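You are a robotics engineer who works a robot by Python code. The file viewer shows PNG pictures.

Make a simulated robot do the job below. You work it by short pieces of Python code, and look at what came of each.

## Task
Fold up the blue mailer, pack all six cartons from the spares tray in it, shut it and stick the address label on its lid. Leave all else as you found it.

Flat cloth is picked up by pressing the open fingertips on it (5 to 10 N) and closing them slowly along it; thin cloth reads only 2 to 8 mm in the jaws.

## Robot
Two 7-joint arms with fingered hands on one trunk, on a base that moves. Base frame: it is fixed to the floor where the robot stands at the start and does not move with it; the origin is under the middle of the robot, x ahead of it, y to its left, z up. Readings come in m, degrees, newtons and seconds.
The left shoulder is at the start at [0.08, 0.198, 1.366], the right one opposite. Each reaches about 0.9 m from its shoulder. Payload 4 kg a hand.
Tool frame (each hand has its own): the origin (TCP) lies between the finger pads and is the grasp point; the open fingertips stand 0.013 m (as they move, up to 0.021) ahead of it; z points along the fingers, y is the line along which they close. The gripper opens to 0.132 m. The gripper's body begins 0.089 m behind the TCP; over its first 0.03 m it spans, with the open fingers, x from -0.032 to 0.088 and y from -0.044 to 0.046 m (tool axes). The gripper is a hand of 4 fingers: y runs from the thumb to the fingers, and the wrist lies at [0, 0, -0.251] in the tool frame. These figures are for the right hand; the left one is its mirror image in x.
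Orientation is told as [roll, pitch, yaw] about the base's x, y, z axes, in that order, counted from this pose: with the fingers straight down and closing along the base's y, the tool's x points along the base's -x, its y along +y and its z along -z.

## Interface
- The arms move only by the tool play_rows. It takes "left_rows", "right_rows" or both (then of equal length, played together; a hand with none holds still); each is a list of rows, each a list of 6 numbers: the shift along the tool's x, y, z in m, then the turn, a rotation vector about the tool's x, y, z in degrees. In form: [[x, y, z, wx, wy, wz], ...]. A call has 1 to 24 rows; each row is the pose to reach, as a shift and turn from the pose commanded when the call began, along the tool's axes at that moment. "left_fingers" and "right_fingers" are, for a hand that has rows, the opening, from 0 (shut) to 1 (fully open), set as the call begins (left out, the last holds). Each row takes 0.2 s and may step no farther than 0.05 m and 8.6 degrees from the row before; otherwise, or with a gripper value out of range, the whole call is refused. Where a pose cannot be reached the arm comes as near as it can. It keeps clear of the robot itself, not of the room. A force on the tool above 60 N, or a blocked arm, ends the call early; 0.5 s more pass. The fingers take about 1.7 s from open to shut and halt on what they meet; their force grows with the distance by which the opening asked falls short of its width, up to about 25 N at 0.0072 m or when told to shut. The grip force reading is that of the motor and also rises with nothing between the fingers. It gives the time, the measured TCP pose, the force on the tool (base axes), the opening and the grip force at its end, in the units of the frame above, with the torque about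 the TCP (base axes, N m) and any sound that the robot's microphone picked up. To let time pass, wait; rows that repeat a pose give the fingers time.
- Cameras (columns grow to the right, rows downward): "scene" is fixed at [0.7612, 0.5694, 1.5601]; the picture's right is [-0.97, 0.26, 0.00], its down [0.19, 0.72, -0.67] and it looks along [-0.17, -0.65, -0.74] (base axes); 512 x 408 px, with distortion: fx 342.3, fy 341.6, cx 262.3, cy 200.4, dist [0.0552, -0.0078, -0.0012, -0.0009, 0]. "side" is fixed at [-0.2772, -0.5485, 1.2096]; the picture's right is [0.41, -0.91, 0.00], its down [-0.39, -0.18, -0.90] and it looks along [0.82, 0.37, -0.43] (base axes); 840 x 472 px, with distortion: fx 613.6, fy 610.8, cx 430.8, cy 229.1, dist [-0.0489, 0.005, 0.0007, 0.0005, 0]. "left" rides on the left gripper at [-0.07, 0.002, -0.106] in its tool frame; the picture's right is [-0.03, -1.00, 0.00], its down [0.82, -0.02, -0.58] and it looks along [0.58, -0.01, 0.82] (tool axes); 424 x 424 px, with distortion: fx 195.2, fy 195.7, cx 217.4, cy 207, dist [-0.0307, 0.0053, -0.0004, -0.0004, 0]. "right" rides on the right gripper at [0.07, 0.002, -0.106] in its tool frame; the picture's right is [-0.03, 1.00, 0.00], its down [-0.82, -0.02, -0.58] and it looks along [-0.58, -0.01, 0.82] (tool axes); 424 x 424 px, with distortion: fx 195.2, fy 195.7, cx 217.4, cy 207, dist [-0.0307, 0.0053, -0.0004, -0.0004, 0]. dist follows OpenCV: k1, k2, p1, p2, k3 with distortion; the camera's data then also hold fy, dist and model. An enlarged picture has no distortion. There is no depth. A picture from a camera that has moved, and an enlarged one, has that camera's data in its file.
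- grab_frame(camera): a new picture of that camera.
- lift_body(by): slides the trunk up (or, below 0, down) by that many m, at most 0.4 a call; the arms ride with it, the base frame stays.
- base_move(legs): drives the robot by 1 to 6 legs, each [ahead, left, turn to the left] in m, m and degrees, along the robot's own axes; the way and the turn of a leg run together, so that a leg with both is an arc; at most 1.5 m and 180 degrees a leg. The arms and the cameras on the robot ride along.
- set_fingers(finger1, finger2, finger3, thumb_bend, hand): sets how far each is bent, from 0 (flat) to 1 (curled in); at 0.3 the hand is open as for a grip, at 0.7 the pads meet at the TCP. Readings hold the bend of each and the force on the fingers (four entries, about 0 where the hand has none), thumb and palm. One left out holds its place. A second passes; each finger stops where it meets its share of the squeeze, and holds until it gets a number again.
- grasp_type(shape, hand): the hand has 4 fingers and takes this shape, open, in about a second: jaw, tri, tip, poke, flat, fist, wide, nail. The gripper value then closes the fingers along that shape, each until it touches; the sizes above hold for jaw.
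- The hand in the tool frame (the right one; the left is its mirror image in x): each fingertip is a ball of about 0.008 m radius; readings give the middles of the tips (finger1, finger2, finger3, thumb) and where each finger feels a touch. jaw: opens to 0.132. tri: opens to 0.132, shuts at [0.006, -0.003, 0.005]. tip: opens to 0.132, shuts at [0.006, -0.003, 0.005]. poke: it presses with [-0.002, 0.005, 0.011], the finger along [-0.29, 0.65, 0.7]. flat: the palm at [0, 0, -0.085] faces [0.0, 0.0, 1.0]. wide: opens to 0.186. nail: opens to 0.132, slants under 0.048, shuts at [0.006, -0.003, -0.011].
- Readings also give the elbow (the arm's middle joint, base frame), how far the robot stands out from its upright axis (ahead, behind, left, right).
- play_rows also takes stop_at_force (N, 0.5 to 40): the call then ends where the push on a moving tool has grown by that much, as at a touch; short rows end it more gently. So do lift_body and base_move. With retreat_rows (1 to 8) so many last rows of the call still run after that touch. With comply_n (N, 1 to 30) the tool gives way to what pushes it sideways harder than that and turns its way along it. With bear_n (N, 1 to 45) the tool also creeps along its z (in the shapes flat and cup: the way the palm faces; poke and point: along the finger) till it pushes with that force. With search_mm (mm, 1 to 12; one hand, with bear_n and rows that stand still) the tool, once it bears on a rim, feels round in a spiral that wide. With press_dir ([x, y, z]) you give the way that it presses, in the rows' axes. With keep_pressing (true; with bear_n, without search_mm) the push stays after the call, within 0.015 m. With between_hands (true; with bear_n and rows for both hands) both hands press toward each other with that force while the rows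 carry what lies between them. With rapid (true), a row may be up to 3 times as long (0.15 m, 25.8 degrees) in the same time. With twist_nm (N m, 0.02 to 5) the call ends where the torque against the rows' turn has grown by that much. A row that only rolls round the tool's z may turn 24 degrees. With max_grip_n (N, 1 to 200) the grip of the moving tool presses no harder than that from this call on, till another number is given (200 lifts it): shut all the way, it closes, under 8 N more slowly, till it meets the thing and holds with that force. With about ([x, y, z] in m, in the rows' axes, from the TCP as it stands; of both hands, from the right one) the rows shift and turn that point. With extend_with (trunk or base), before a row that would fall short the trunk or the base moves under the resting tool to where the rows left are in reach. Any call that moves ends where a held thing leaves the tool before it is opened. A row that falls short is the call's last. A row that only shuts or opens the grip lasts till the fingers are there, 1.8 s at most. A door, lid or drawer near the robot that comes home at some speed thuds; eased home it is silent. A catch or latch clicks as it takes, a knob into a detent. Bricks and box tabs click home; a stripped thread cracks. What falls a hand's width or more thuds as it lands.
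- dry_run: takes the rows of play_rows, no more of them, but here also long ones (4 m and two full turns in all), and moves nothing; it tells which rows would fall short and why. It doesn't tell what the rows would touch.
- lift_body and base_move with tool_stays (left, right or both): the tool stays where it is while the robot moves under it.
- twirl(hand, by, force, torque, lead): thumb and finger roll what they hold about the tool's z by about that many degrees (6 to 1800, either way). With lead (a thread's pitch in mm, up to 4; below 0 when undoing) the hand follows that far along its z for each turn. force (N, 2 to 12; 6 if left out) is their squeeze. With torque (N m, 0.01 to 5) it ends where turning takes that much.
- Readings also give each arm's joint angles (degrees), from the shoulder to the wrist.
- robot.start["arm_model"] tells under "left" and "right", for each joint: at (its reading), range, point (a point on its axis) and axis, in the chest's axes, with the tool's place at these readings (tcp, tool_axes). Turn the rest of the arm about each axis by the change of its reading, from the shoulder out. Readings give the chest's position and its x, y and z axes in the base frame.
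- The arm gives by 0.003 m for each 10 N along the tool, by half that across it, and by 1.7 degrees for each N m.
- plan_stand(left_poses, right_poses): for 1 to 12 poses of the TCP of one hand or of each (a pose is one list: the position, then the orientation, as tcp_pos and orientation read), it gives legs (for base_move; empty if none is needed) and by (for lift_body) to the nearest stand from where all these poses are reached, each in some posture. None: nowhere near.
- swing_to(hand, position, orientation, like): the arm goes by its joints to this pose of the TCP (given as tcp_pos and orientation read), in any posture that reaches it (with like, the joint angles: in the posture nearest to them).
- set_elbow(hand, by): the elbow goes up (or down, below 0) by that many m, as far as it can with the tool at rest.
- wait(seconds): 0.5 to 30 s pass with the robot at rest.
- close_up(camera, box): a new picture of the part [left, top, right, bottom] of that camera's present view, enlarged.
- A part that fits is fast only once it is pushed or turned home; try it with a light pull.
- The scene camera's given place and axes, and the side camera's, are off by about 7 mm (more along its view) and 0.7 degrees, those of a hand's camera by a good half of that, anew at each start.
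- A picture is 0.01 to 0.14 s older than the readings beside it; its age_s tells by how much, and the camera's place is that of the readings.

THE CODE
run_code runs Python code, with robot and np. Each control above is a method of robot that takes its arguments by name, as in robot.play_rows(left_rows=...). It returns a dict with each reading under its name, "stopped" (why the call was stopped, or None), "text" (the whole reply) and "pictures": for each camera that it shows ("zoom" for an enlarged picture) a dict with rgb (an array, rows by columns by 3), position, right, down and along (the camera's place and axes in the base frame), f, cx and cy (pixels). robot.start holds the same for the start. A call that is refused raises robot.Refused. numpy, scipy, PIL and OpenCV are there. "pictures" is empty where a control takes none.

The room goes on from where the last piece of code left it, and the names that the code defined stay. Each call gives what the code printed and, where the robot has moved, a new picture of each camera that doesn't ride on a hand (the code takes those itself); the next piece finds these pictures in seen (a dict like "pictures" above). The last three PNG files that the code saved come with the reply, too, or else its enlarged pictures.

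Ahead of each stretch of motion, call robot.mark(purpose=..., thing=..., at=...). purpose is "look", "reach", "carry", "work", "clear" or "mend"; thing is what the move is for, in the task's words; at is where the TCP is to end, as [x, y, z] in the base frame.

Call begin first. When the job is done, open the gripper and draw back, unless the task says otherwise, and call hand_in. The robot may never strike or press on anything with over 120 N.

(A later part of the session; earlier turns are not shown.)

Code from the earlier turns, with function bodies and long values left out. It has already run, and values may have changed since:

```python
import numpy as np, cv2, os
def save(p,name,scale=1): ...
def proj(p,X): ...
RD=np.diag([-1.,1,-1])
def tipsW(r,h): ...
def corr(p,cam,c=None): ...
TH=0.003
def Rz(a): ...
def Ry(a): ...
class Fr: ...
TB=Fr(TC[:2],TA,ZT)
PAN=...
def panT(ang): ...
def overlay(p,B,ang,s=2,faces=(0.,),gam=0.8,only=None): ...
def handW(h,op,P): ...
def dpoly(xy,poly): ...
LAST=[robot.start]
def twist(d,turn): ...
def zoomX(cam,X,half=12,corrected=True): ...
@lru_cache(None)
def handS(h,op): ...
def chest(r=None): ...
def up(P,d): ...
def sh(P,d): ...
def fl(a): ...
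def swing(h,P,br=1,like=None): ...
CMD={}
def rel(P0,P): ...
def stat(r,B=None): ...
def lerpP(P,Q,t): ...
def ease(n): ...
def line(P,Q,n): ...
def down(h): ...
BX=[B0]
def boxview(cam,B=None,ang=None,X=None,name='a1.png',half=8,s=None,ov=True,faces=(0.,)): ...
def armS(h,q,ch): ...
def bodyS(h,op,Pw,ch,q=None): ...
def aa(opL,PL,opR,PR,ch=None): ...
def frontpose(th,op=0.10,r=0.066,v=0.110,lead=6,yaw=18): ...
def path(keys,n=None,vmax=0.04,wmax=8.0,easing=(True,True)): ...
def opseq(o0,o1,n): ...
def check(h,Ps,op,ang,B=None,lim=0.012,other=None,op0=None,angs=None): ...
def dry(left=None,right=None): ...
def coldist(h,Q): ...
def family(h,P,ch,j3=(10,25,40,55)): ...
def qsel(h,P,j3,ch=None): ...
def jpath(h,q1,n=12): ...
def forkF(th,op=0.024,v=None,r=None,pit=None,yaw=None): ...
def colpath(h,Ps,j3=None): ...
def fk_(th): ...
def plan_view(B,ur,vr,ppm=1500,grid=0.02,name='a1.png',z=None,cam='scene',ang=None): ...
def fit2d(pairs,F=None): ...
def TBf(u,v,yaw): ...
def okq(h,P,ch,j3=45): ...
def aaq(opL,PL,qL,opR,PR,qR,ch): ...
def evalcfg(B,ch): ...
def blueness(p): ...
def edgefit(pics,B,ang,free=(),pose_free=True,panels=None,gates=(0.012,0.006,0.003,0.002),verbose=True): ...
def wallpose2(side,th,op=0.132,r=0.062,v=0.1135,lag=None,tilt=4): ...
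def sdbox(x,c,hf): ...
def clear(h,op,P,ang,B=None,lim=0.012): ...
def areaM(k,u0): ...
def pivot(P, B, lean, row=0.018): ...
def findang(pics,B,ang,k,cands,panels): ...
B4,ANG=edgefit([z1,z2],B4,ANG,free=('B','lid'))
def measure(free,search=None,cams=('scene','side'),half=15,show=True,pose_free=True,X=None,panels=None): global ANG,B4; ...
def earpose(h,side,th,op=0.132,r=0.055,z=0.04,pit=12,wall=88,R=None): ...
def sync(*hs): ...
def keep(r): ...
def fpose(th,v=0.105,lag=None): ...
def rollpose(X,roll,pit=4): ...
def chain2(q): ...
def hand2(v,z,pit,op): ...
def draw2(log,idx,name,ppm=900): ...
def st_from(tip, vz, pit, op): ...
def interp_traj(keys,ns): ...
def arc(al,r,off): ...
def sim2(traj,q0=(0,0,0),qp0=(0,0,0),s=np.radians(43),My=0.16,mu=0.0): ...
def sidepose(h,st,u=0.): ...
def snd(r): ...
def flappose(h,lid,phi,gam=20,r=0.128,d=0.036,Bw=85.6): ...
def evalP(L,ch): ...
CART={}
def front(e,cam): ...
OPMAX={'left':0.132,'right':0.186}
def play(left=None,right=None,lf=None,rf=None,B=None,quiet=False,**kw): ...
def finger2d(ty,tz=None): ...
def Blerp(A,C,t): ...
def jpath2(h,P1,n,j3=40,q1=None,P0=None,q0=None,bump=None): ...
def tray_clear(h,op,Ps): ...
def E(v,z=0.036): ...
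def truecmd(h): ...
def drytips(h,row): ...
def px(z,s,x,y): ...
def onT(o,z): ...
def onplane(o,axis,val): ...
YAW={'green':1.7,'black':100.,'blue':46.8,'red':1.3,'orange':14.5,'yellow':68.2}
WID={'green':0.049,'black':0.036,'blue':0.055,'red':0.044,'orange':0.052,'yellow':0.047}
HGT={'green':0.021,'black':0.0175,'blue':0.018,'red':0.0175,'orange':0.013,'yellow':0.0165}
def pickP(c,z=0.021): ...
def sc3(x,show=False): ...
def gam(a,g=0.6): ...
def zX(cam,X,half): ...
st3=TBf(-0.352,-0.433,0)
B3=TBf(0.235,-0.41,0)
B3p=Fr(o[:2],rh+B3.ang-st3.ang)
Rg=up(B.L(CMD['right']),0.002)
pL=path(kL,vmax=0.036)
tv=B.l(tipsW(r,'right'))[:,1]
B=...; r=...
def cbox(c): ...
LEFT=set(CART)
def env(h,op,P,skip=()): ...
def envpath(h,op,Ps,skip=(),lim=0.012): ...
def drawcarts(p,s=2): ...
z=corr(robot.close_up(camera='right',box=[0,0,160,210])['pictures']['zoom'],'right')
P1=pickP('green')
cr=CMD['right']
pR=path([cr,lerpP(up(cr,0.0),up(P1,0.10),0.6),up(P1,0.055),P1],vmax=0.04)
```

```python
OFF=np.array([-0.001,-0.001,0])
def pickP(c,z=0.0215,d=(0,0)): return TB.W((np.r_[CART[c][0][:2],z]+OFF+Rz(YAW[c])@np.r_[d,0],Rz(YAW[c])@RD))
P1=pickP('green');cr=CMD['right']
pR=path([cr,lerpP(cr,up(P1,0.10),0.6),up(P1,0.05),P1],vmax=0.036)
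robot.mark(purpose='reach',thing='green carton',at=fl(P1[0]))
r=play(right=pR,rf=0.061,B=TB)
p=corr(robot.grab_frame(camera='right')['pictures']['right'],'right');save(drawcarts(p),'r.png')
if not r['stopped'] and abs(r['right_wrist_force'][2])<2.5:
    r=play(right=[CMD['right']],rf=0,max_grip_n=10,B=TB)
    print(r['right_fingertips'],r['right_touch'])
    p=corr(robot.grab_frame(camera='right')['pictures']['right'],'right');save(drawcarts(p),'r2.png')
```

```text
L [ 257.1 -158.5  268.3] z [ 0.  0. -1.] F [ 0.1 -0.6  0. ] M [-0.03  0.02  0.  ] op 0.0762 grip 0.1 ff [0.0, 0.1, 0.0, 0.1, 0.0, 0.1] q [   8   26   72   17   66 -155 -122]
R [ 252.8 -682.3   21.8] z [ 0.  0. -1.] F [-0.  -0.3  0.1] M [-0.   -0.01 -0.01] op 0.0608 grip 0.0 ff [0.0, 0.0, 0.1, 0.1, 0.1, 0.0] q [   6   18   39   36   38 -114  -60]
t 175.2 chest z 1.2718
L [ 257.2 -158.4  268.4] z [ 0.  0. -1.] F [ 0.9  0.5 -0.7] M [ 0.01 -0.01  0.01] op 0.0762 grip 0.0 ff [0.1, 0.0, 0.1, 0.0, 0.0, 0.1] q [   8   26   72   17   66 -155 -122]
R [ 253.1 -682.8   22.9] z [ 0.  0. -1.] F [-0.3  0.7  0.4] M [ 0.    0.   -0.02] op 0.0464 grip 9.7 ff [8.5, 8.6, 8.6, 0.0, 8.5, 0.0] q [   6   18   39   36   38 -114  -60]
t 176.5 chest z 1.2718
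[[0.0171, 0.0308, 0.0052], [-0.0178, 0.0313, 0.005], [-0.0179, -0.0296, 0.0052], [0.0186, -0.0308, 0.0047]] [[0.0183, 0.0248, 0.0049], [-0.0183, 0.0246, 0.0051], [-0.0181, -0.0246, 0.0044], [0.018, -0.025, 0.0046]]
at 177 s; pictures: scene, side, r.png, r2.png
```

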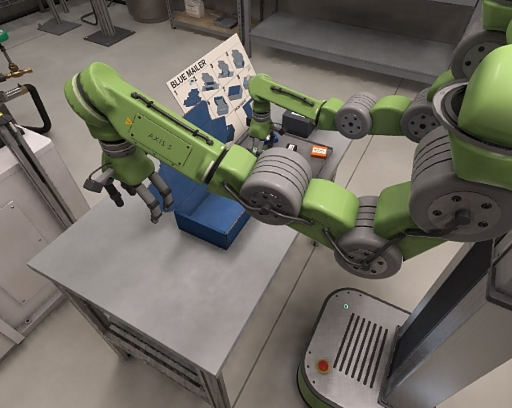

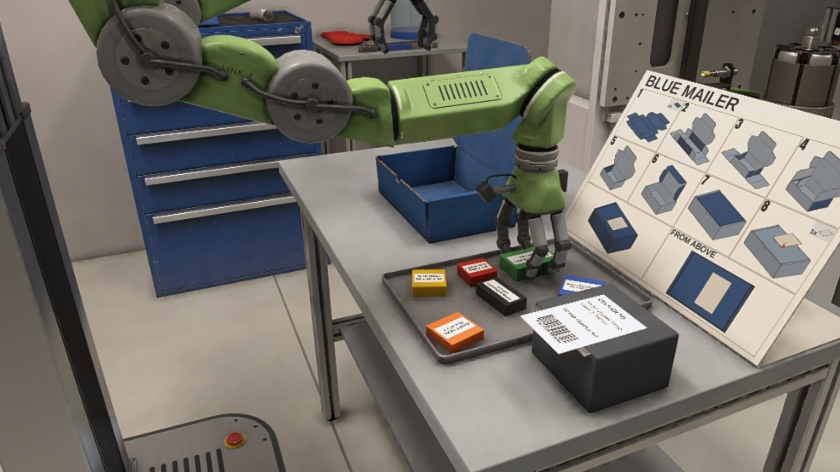

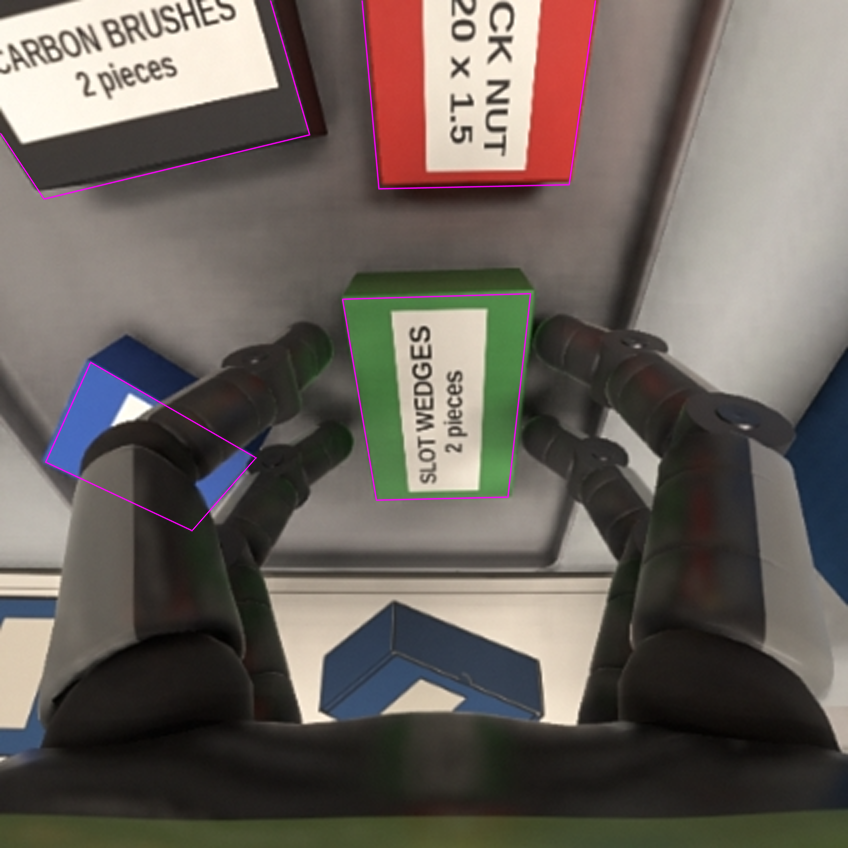

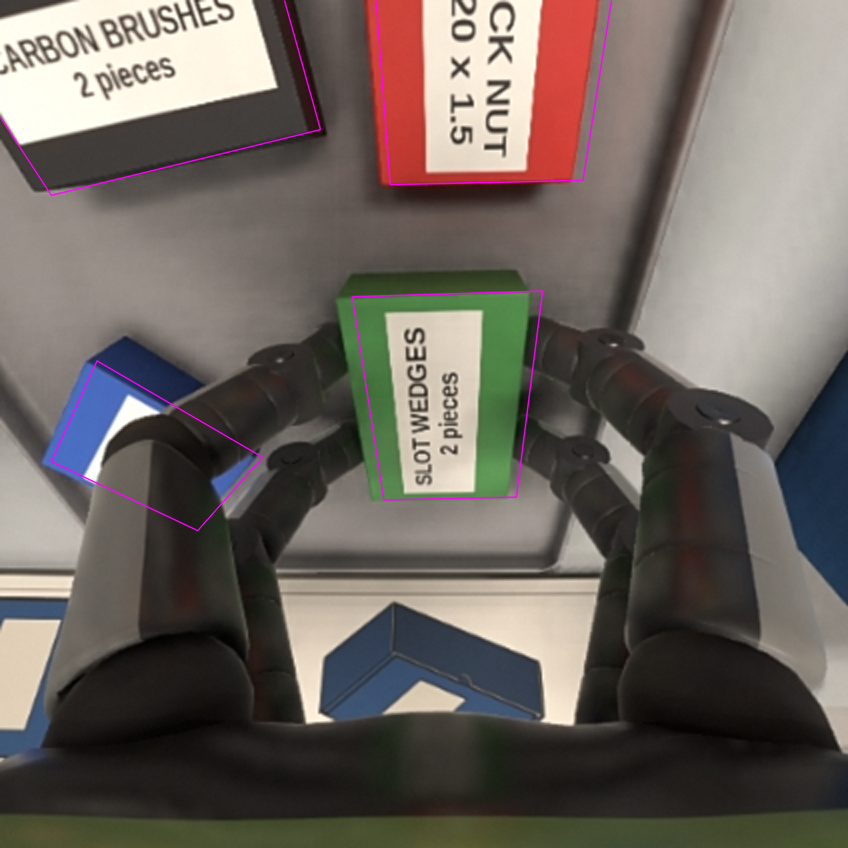

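```python
OFF=np.zeros(3);GRAB={};INBOX=[]
LEN={'green':0.076,'black':0.067,'blue':0.055,'red':0.044,'orange':0.052,'yellow':0.048}
def held_clear(c,Ps,dz,dx=0.):
    a,b,hh_=LEN[c]/2,WID[c]/2,HGT[c];g=np.array([[x+dx,y,dz-z] for x in np.linspace(-a,a,7) for y in np.linspace(-b,b,5) for z in (0,hh_)]);T=panT(ANG);o={}
    for i,P in enumerate(Ps):
        p,R=BX[0].L(P);X=p+g@R.T
        for k in PAN:
            if k in ('base',) or k[0]=='e': continue
            Rk,t=T[k];x=(X-t)@Rk;d=np.hypot(dpoly(x[:,:2],PAN[k][1]),np.maximum(np.abs(x[:,2]+TH/2)-TH/2,0)).min()
            if d<0.018 and d*1000<o.get(k,(99,))[0]: o[k]=(round(d*1000,1),i)
    return o
def dense(P0,Ps,k=3):
    o=[]
    for P in Ps: o+=[lerpP(P0,P,(j+1)/k) for j in range(k)];P0=P
    return o
def carry_path(c,v,zb,dz,u=0.0):
    B=BX[0];P0=CMD['right'];Pp=B.W((np.array([u,v,zb+dz-0.0003]),Rz(90)@RD));zt=0.098+dz
    p0=B.L(P0);mid=lerpP(P0,Pp,0.62);mid=(B.w([min(0.008,p0[0][0]*0.3),-0.172,zt]),mid[1]) if v>0 else (B.w([min(0.008,p0[0][0]*0.3),-0.178,zt]),lerpP(P0,Pp,0.72)[1])
    k=[P0,(up(P0,0.035)[0],lerpP(P0,Pp,0.03)[1]),mid]
    if v>0: k+=[(B.w([u,-0.06,zt-0.004]),lerpP(P0,Pp,0.92)[1]),(B.w([u,v-0.008,zb+dz+0.04]),Pp[1])]
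    elif v>-0.04: k+=[(B.w([u,-0.07,zt-0.003]),lerpP(P0,Pp,0.96)[1]),(B.w([u,v-0.002,zb+dz+0.04]),Pp[1])]
    else: k+=[(B.w([u,-0.095,zt]),lerpP(P0,Pp,0.97)[1]),(B.w([u,v,0.068+dz]),Pp[1])]
    return path(k+[Pp],vmax=0.04,wmax=8.2)
def report(c,pR,dz,op):
    check('right',pR,op,ANG,BX[0],0.012,(0.075,CMD['left']));D=dense(CMD['right'],pR)
    print('   held',held_clear(c,D,dz),'env',envpath('right',op,D[2:],skip=(c,),lim=0.006),'col',min(colpath('right',pR)))
dz=0.0215-0.005;pR=carry_path('green',0.058,0.0,dz);report('green',pR,dz,0.047)
print([(B.l(P[0])*1000).round().tolist() for P in pR]);dry(right=pR)
```

```text
right 17 rows; step [0.039 8.069] margin 24 (16, array([ -29.,   38.,   21.,   26.,   33., -104., -118.])) 
   clear {'base': (3.0, 'f+1+1.3', 16), 'table': (6.0, 'f+1+1.3', 16)} 
   arms (116, 'block', 'wrist', 14)
   held {} env {} col 206
[[21.0, -274.0, 34.0], [21.0, -273.0, 62.0], [19.0, -262.0, 82.0], [16.0, -247.0, 94.0], [14.0, -231.0, 103.0], [11.0, -213.0, 109.0], [9.0, -195.0, 113.0], [7.0, -176.0, 114.0], [5.0, -155.0, 114.0], [3.0, -126.0, 114.0], [1.0, -88.0, 112.0], [-0.0, -49.0, 109.0], [-0.0, -11.0, 99.0], [-0.0, 24.0, 81.0], [-0.0, 51.0, 54.0], [0.0, 57.0, 30.0], [0.0, 58.0, 16.0]]
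DRY: every row is in reach
right fingertips at the last pose, as now bent (base frame): [[0.696, -0.078, 0.773], [0.721, -0.051, 0.773], [0.766, -0.092, 0.773], [0.741, -0.119, 0.773]]
at 177 s; pictures: scene, side
```

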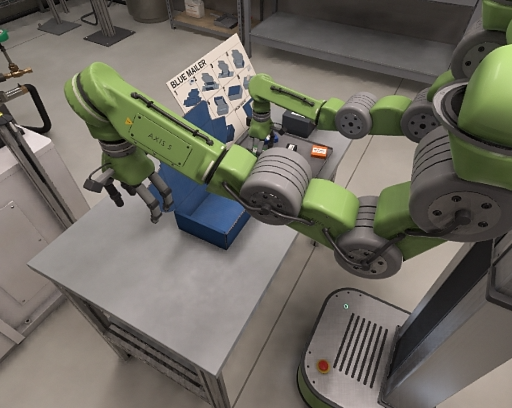

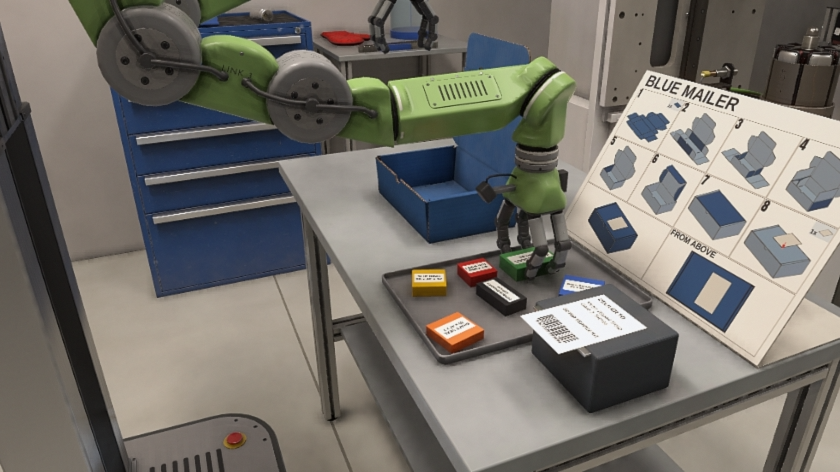

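```python
def soft(pR): return pR[:-1]+[lerpP(pR[-2],pR[-1],0.75),pR[-1]]
pR=soft(pR)
robot.mark(purpose='carry',thing='green carton into the blue mailer',at=fl(pR[-1][0]))
r=play(right=pR);LEFT.discard('green')
p=corr(robot.grab_frame(camera='right')['pictures']['right'],'right');save(overlay(p,B,ANG,2),'r.png')
```

```text
L [ 25.4 250.2 264.6] z [ 0.  0. -1.] F [-0.2  0.5  0.1] M [-0.03 -0.01 -0.01] op 0.0762 grip 0.1 ff [0.1, 0.0, 0.0, 0.1, 0.0, 0.0] q [   8   27   72   16   66 -155 -122]
R [-2.5 59.9 17.4] z [-0. -0. -1.] F [0.7 0.3 1.8] M [ 0.03 -0.04  0.02] op 0.0463 grip 10.0 ff [8.6, 8.6, 8.7, 0.0, 8.5, 0.0] q [ -29   38   19   32   34 -108 -116]
t 180.5 chest z 1.268
at 180 s; pictures: scene, side, r.png
```

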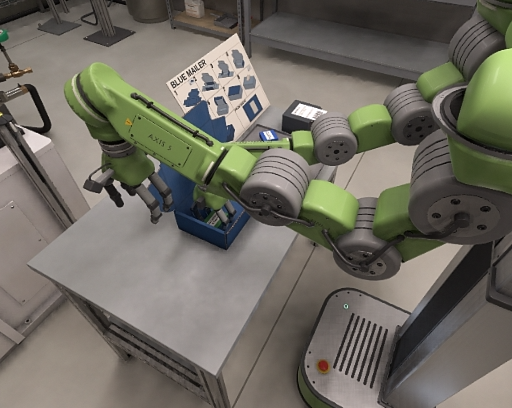

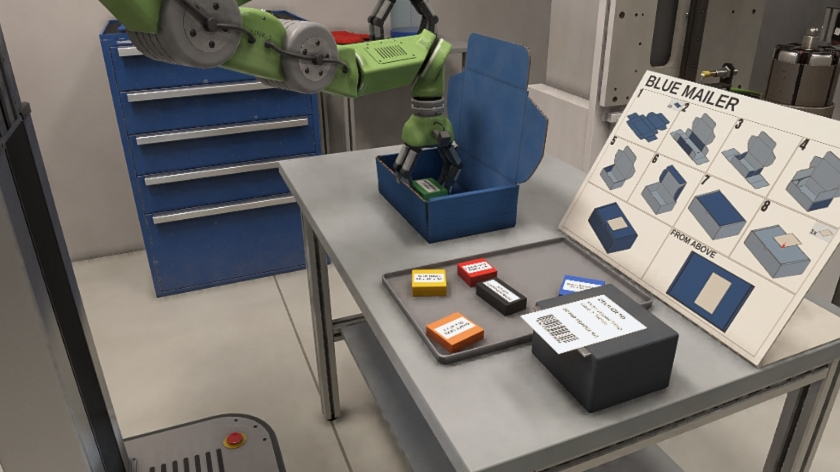

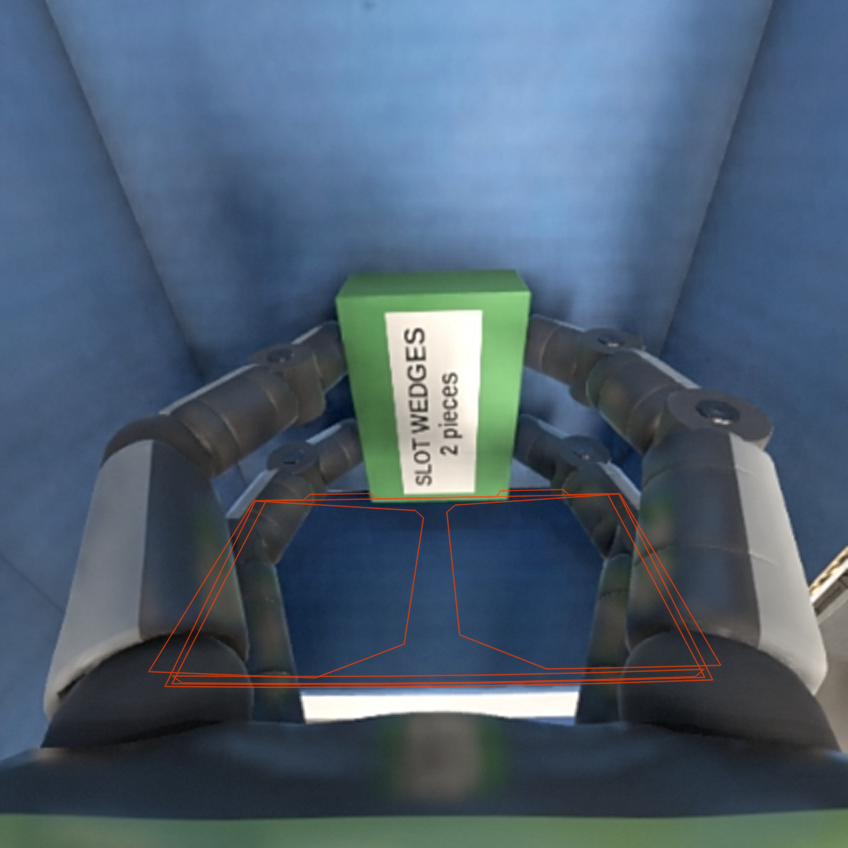

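```python
def fetch_path(c,P1=None):
    B=BX[0];P0=CMD['right'];P1=P1 or pickP(c);p0=B.L(P0)[0];p1=B.L(P1)[0];zt=0.108
    k=[P0]
    if p0[1]>-0.04: k+=[(B.w([p0[0],p0[1]-0.003,p0[2]+0.035]),P0[1]),(B.w([p0[0],-0.062,zt-0.004]),lerpP(P0,P1,0.03)[1])]
    else: k+=[(B.w([p0[0],p0[1],0.08]),P0[1]),(B.w([p0[0],-0.1,zt+0.002]),lerpP(P0,P1,0.03)[1])]
    k+=[(B.w([min(0.005,p1[0]*0.3),-0.18,zt]),lerpP(P0,P1,0.25)[1]),(up(P1,0.042)[0]+B.R@np.array([0,0.004,0]),lerpP(P0,P1,0.97)[1]),P1]
    return [P0]+path(k,vmax=0.042,wmax=8.2)
def go_pick(c,op,P1=None,run=True):
    pR=soft(fetch_path(c,P1));check('right',pR,op,ANG,BX[0],0.010,(0.075,CMD['left']));D=dense(CMD['right'],pR)
    e=envpath('right',op,D,lim=0.006);print('   env',e,'col',min(colpath('right',pR)))
    t=robot.dry_run(right_rows=[rel(CMD['right'],P) for P in pR])['text'].split('\n')[0];print(t)
    if not run or not t.startswith('every'): return None
    robot.mark(purpose='reach',thing=c+' carton',at=fl(pR[-1][0]))
    r=play(right=pR,rf=op,B=TB)
    p=corr(robot.grab_frame(camera='right')['pictures']['right'],'right');save(drawcarts(p),'r.png')
    if not r['stopped'] and abs(r['right_wrist_force'][2])<3:
        r=play(right=[CMD['right']],rf=0,max_grip_n=10,B=TB);print(r['right_touch'])
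        p=corr(robot.grab_frame(camera='right')['pictures']['right'],'right');save(drawcarts(p),'r2.png')
    return r
go_pick('black',0.057,run=False)
```

```text
right 16 rows; step [0.041 1.75 ] margin 18 (15, array([  15.,   12.,   18.,   77.,   51., -136., -154.])) 
   clear {'base': (3.0, 'f+1+1.3', 0), 'table': (6.0, 'f+1+1.3', 0)} 
   arms (114, 'block', 'wrist', 2)
   env {} col 197
every row is in reach
at 180 s; pictures: scene, side
```

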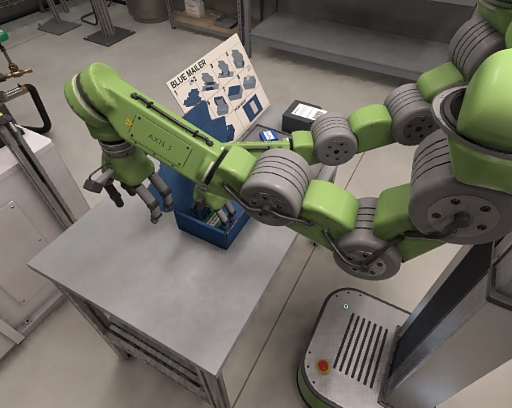

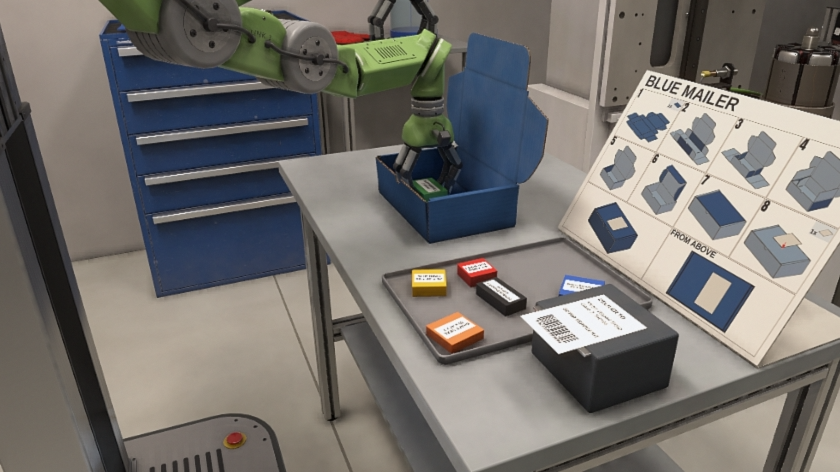

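```python
r=go_pick('black',0.057)
z=zoomX('side',B.w(np.array([[-0.09,0.13,0],[0.09,0.13,0.09],[-0.09,-0.13,0],[0.09,-0.13,0.09]])),6);save(z['rgb'],'a2.png',1.3)
```

```text
right 16 rows; step [0.041 1.75 ] margin 18 (15, array([  15.,   12.,   18.,   77.,   51., -136., -154.])) 
   clear {'base': (3.0, 'f+1+1.3', 0), 'table': (6.0, 'f+1+1.3', 0)} 
   arms (114, 'block', 'wrist', 2)
   env {} col 197
every row is in reach
L [ 257.2 -157.3  267.7] z [ 0.  0. -1.] F [-0.4 -0.2  0.3] M [-0.02  0.02 -0.02] op 0.0762 grip 0.0 ff [0.0, 0.0, 0.1, 0.1, 0.1, 0.0] q [   8   28   73   15   66 -156 -122]
R [ 171.5 -745.9   23.1] z [ 0.  0. -1.] F [ 0.2 -0.1  0.2] M [-0.01 -0.01 -0.03] op 0.0571 grip 0.1 ff [0.0, 0.0, 0.0, 0.0, 0.0, 0.0] q [  15    2   40   61   48 -131 -158]
t 185.1 chest z 1.2624
L [ 257.4 -157.3  267.6] z [ 0.  0. -1.] F [ 1.2 -0.7  0.1] M [-0.02 -0.03  0.03] op 0.0762 grip 0.0 ff [0.0, 0.0, 0.0, 0.0, 0.0, 0.0] q [   8   28   73   15   66 -156 -122]
R [ 171.5 -745.8   22.9] z [ 0.  0. -1.] F [0.1 0.9 0.2] M [ 0.    0.   -0.02] op 0.0304 grip 10.1 ff [8.5, 8.1, 7.4, 0.0, 9.2, 0.0] q [  15    2   40   61   48 -131 -158]
t 186.6 chest z 1.2624
[[0.0185, 0.019, 0.0049], [-0.0176, 0.0178, 0.0056], [-0.0196, -0.0186, 0.0045], [0.0175, -0.0167, 0.0048]]
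at 187 s; pictures: scene, side, r.png, r2.png, a2.png
```

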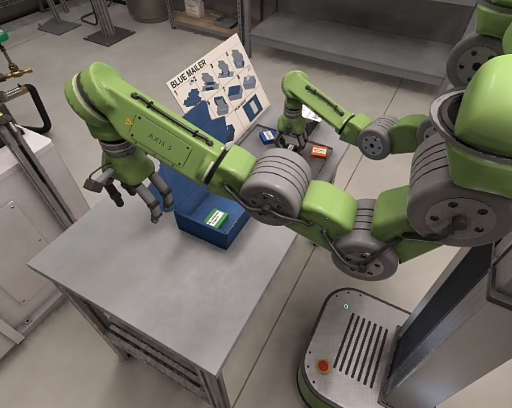

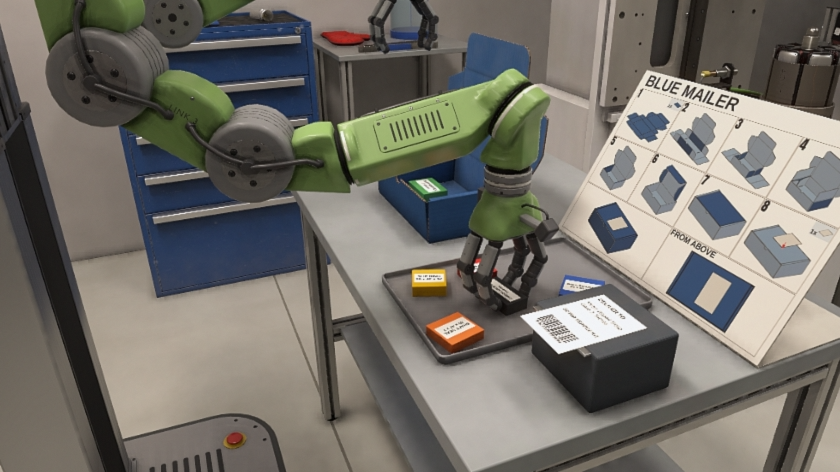

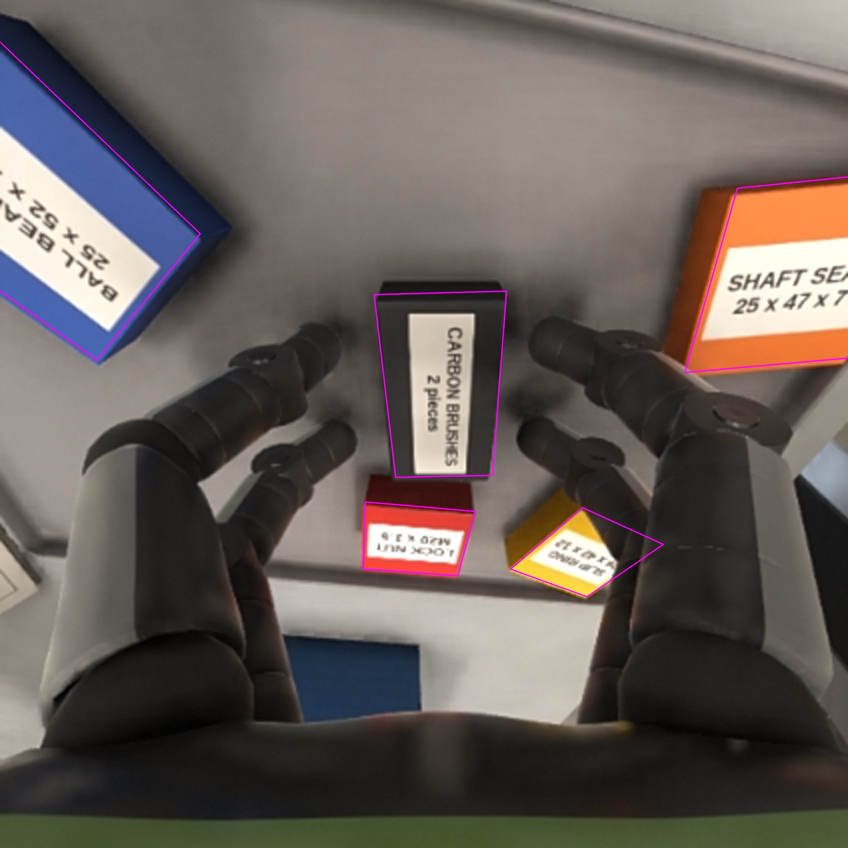

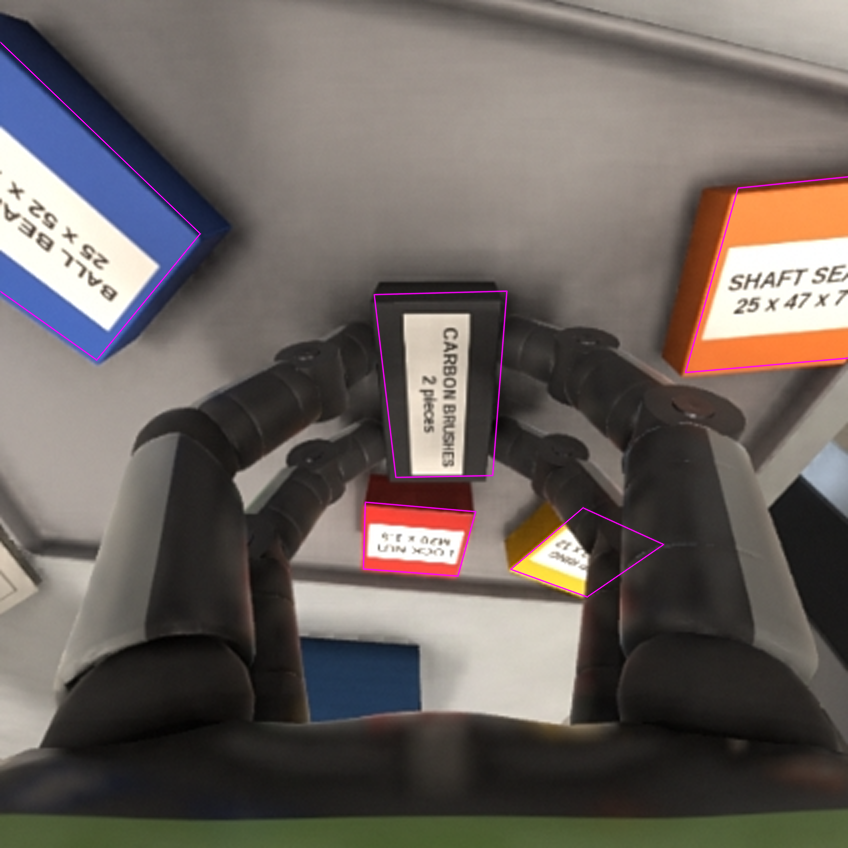

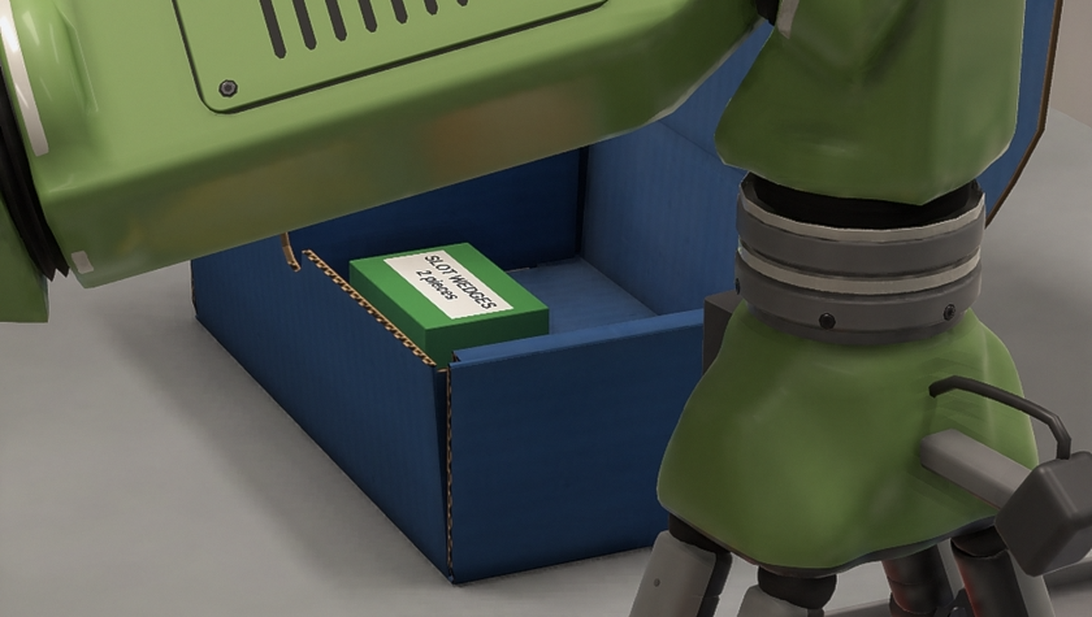

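```python
def go_place(c,v,zb,dz,op,u=0.0,run=True):
    pR=soft(carry_path(c,v,zb,dz,u));report(c,pR,dz,op)
    t=robot.dry_run(right_rows=[rel(CMD['right'],P) for P in pR])['text'].split('\n')[0];print(t)
    hc=held_clear(c,dense(CMD['right'],pR),dz)
    if not run or not t.startswith('every') or any(v_[0]<8 for v_ in hc.values()): return None
    robot.mark(purpose='carry',thing=c+' carton into the blue mailer',at=fl(pR[-1][0]))
    r=play(right=pR);LEFT.discard(c)
    p=corr(robot.grab_frame(camera='right')['pictures']['right'],'right');save(p['rgb'],'r.png',2)
    return r
r=go_place('black',0.058,0.021,0.017,0.031)
```

```text
right 16 rows; step [0.038 1.289] margin 22 (0, array([  15.,   10.,   23.,   77.,   56., -142., -150.])) 
   clear {} 
   arms (107, 'block', 'wrist', 12)
   held {} env {} col 172
every row is in reach
L [ 24.6 250.3 266.3] z [ 0.  0. -1.] F [-0.1  0.1  0.3] M [0.03 0.03 0.03] op 0.0762 grip 0.1 ff [0.1, 0.0, 0.0, 0.0, 0.1, 0.0] q [   8   28   73   15   66 -156 -122]
R [ 0.6 58.8 40.6] z [-0. -0. -1.] F [ 0.1 -1.4  6. ] M [-0.01 -0.05  0.02] op 0.0298 grip 10.4 ff [10.0, 9.7, 8.7, 0.1, 11.1, 0.0] q [ -29   36   26   29   36 -112 -115]
t 190.2 chest z 1.2618
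at 190 s; pictures: scene, side, r.png
```

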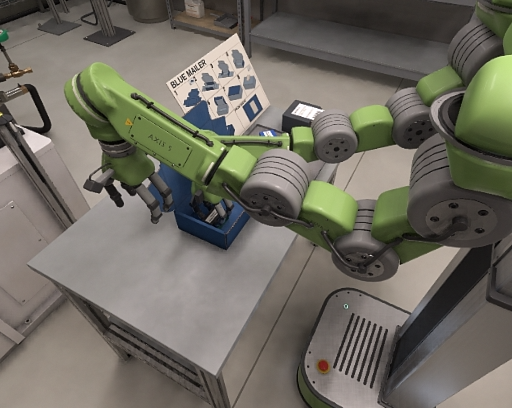

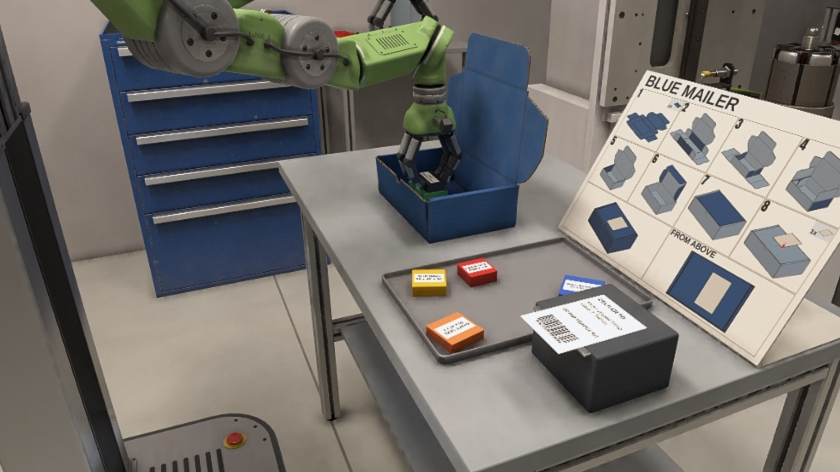

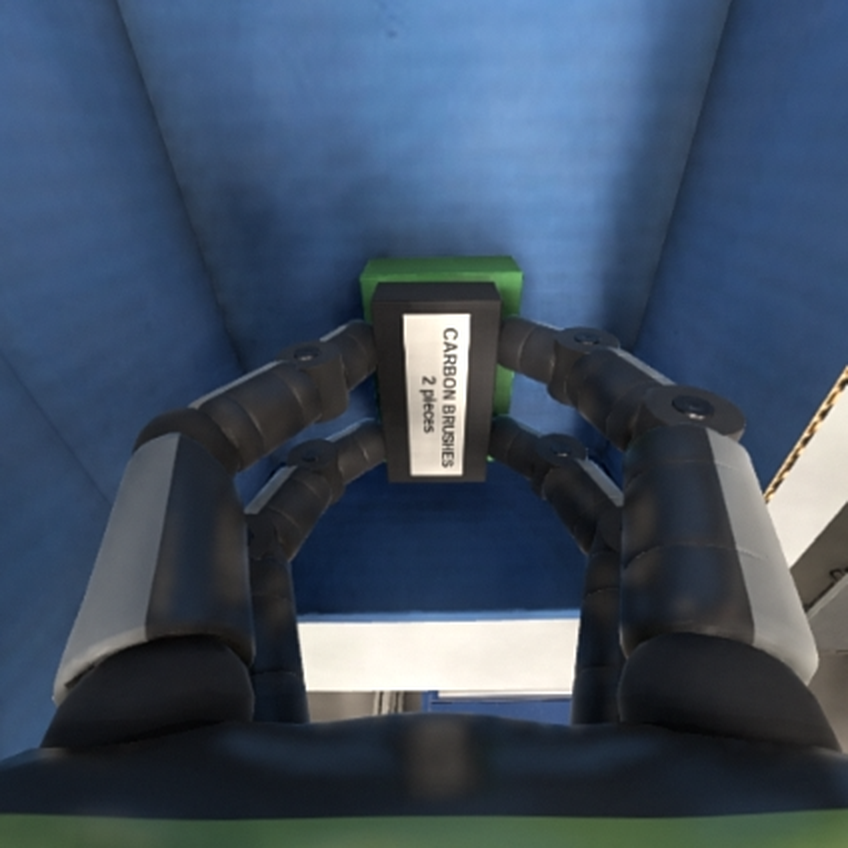

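```python
_fp=fetch_path
def fetch_path(c,P1=None):
    s=CMD['right'];CMD['right']=up(s,max(0,LAST[0]['right_wrist_force'][2])*0.00045);o=_fp(c,P1);CMD['right']=s;return o
r=go_pick('blue',0.066)
if r and 0.045<r['right_opening']<0.058:
    dz=TB.l(np.array(r['right_tcp_pos']))[2]-0.005;print('dz',dz)
    r=go_place('blue',-0.0135,0.0,max(dz,0.0175),0.052)
```

```text
right 17 rows; step [0.04  6.301] margin 27 (16, array([  16.,   36.,   24.,   29.,   35., -108., -119.])) 
   clear {'table': (8.3, 'f+1+1.3', 16)} 
   arms (108, 'block', 'wrist', 2)
   env {'blue': (np.float64(5.1), 46)} col 219
every row is in reach
L [ 257.  -158.2  268.4] z [ 0.  0. -1.] F [-0.1  1.   0.5] M [0.   0.01 0.01] op 0.0762 grip 0.1 ff [0.0, 0.0, 0.1, 0.0, 0.0, 0.1] q [   8   28   73   15   67 -156 -121]
R [ 275.3 -784.8   21.1] z [-0.  0. -1.] F [0.9 0.4 0.2] M [-0.01 -0.01  0.  ] op 0.0654 grip 0.0 ff [0.1, 0.1, 0.0, 0.1, 0.0, 0.0] q [  16   35   25   30   35 -109 -118]
t 194.1 chest z 1.2607
L [ 257.1 -158.2  268.4] z [ 0.  0. -1.] F [1.1 0.6 0.4] M [ 0.01 -0.03  0.01] op 0.0762 grip 0.1 ff [0.0, 0.0, 0.0, 0.1, 0.0, 0.1] q [   8   28   73   15   67 -156 -121]
R [ 275.4 -784.9   20.9] z [-0.  0. -1.] F [-0.5 -1.  -1. ] M [-0.01 -0.01  0.05] op 0.0516 grip 9.8 ff [8.8, 8.5, 8.6, 0.0, 8.6, 0.0] q [  16   35   25   30   35 -109 -118]
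t 195.8 chest z 1.2607
[[0.018, 0.0271, 0.0061], [-0.0181, 0.0285, 0.0051], [-0.0181, -0.0276, 0.0055], [0.0178, -0.0279, 0.0046]]
dz 0.015899999999999918
right 16 rows; step [0.037 5.278] margin 28 (6, array([  -2.,   13.,   57.,   37.,   51., -136., -111.])) 
   clear {'base': (4.1, 'f+1+1.3', 15), 'table': (7.1, 'f+1+1.3', 15)} 
   arms (177, 'block', 'wrist', 12)
   held {} env {} col 222
every row is in reach
L [ 25.7 251.1 265.3] z [ 0.  0. -1.] F [-0.1  0.4  0.2] M [-0.01  0.01 -0.02] op 0.0762 grip 0.0 ff [0.0, 0.1, 0.0, 0.0, 0.0, 0.1] q [   8   28   74   15   67 -156 -121]
R [ -1.9 -13.5  16. ] z [ 0. -0. -1.] F [ 1.1 -0.8 -1.8] M [ 0.02 -0.01  0.  ] op 0.0515 grip 9.8 ff [8.7, 8.4, 8.5, 0.0, 8.6, 0.0] q [ -22   24   34   37   38 -115 -120]
t 200.2 chest z 1.2606
at 200 s; pictures: scene, side, r2.png, r.png
```

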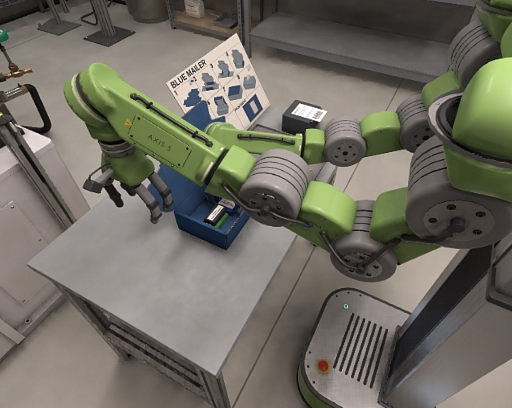

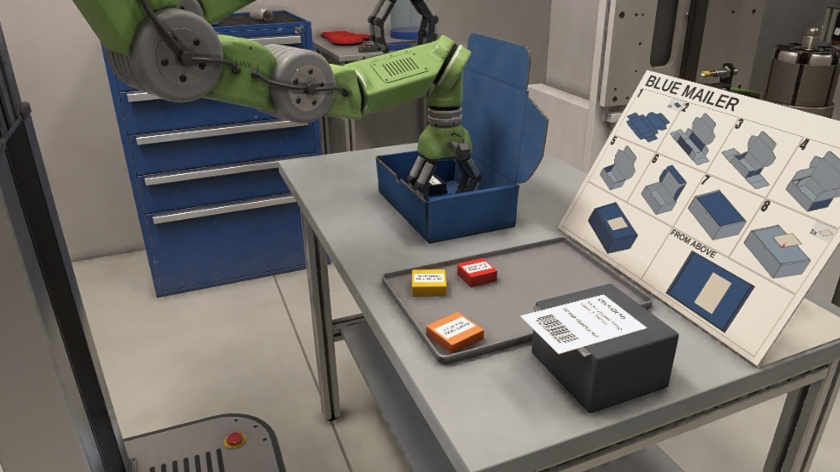

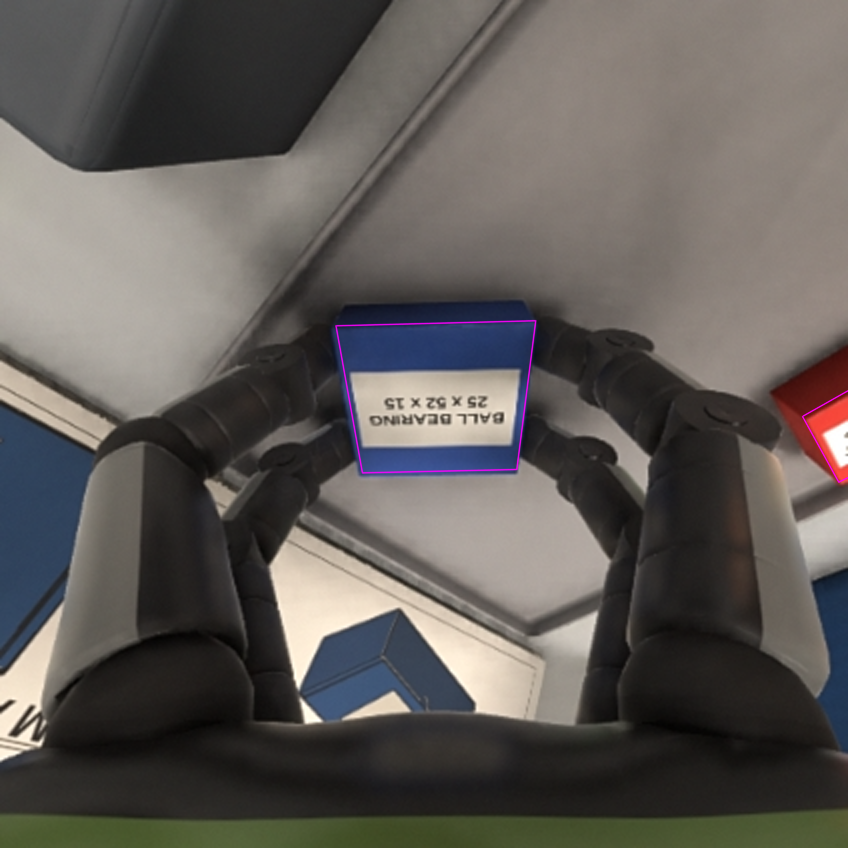

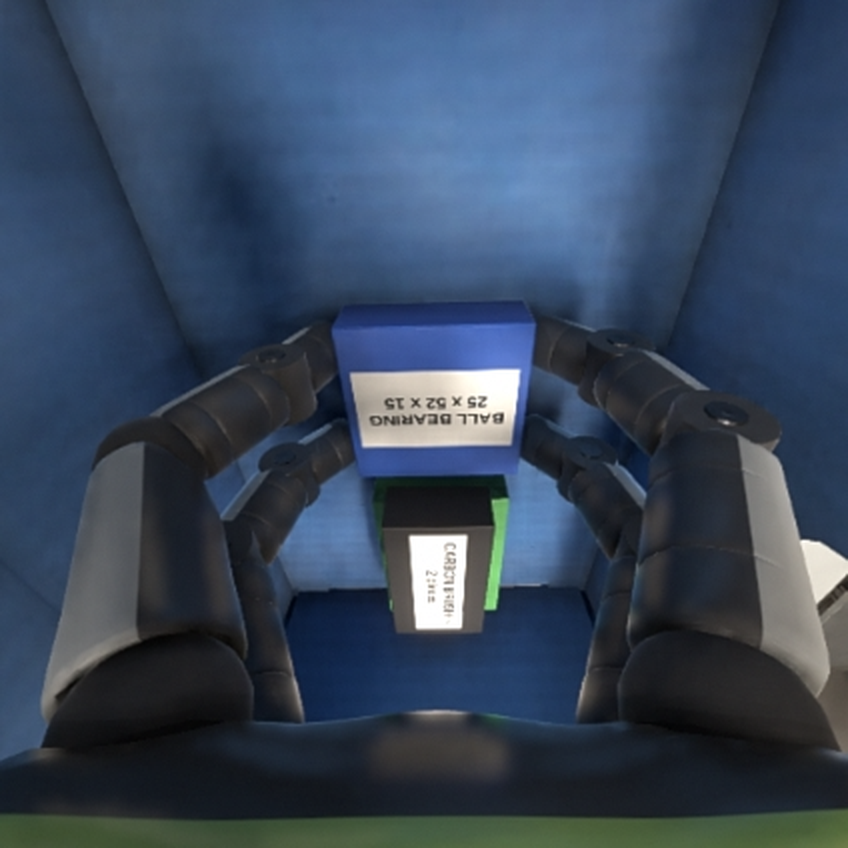

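```python
def fetch_path(c,P1=None):
    s=CMD['right'];CMD['right']=up(s,LAST[0]['right_wrist_force'][2]*0.00045);o=_fp(c,P1);CMD['right']=s;return o
P1=pickP('red',0.022,(0,-0.0055));print(envpath('right',0.062,[P1],lim=0.01))
r=go_pick('red',0.062,P1)
```

```text
{'red': (np.float64(3.1), 0), 'rim': (np.float64(2.5), 0)}
right 19 rows; step [0.04  7.854] margin 24 (11, array([   2.,   -6.,   71.,   41.,   51., -136.,  -75.])) 
   clear {'base': (3.1, 'f-1+1.3', 0), 'table': (6.1, 'f-1+1.3', 0)} 
   arms (178, 'block', 'wrist', 2)
   env {'red': (np.float64(3.1), 56), 'rim': (np.float64(2.5), 56)} col 170
every row is in reach
L [ 256.4 -157.4  268.5] z [ 0.  0. -1.] F [0.8 0.7 0. ] M [-0.03 -0.03  0.02] op 0.0762 grip 0.0 ff [0.0, 0.0, 0.1, 0.1, 0.0, 0.0] q [   8   29   74   14   67 -156 -121]
R [ 170.7 -678.5   22.9] z [-0.01 -0.   -1.  ] F [ 1.3 -0.1 -0.2] M [-0.01  0.02 -0.02] op 0.0616 grip 0.1 ff [0.0, 0.0, 0.0, 0.0, 0.0, 0.1] q [   7   -9   64   43   42 -122  -56]
t 205.9 chest z 1.255
L [ 256.4 -157.4  268.4] z [ 0.  0. -1.] F [ 0.9  1.  -0.3] M [-0.02 -0.03  0.  ] op 0.0762 grip 0.1 ff [0.1, 0.0, 0.0, 0.0, 0.1, 0.1] q [   8   29   74   14   67 -156 -121]
R [ 170.6 -678.9   23.1] z [-0.01 -0.   -1.  ] F [-0.7  0.2 -1.5] M [-0.02 -0.02  0.  ] op 0.0387 grip 10.2 ff [7.7, 7.7, 7.4, 0.0, 8.1, 0.0] q [   7   -9   64   43   42 -123  -56]
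t 207.3 chest z 1.255
[[0.0184, 0.0231, 0.0056], [-0.0176, 0.0222, 0.005], [-0.0178, -0.0225, 0.0052], [0.0178, -0.0207, 0.0043]]
at 207 s; pictures: scene, side, r.png, r2.png
```

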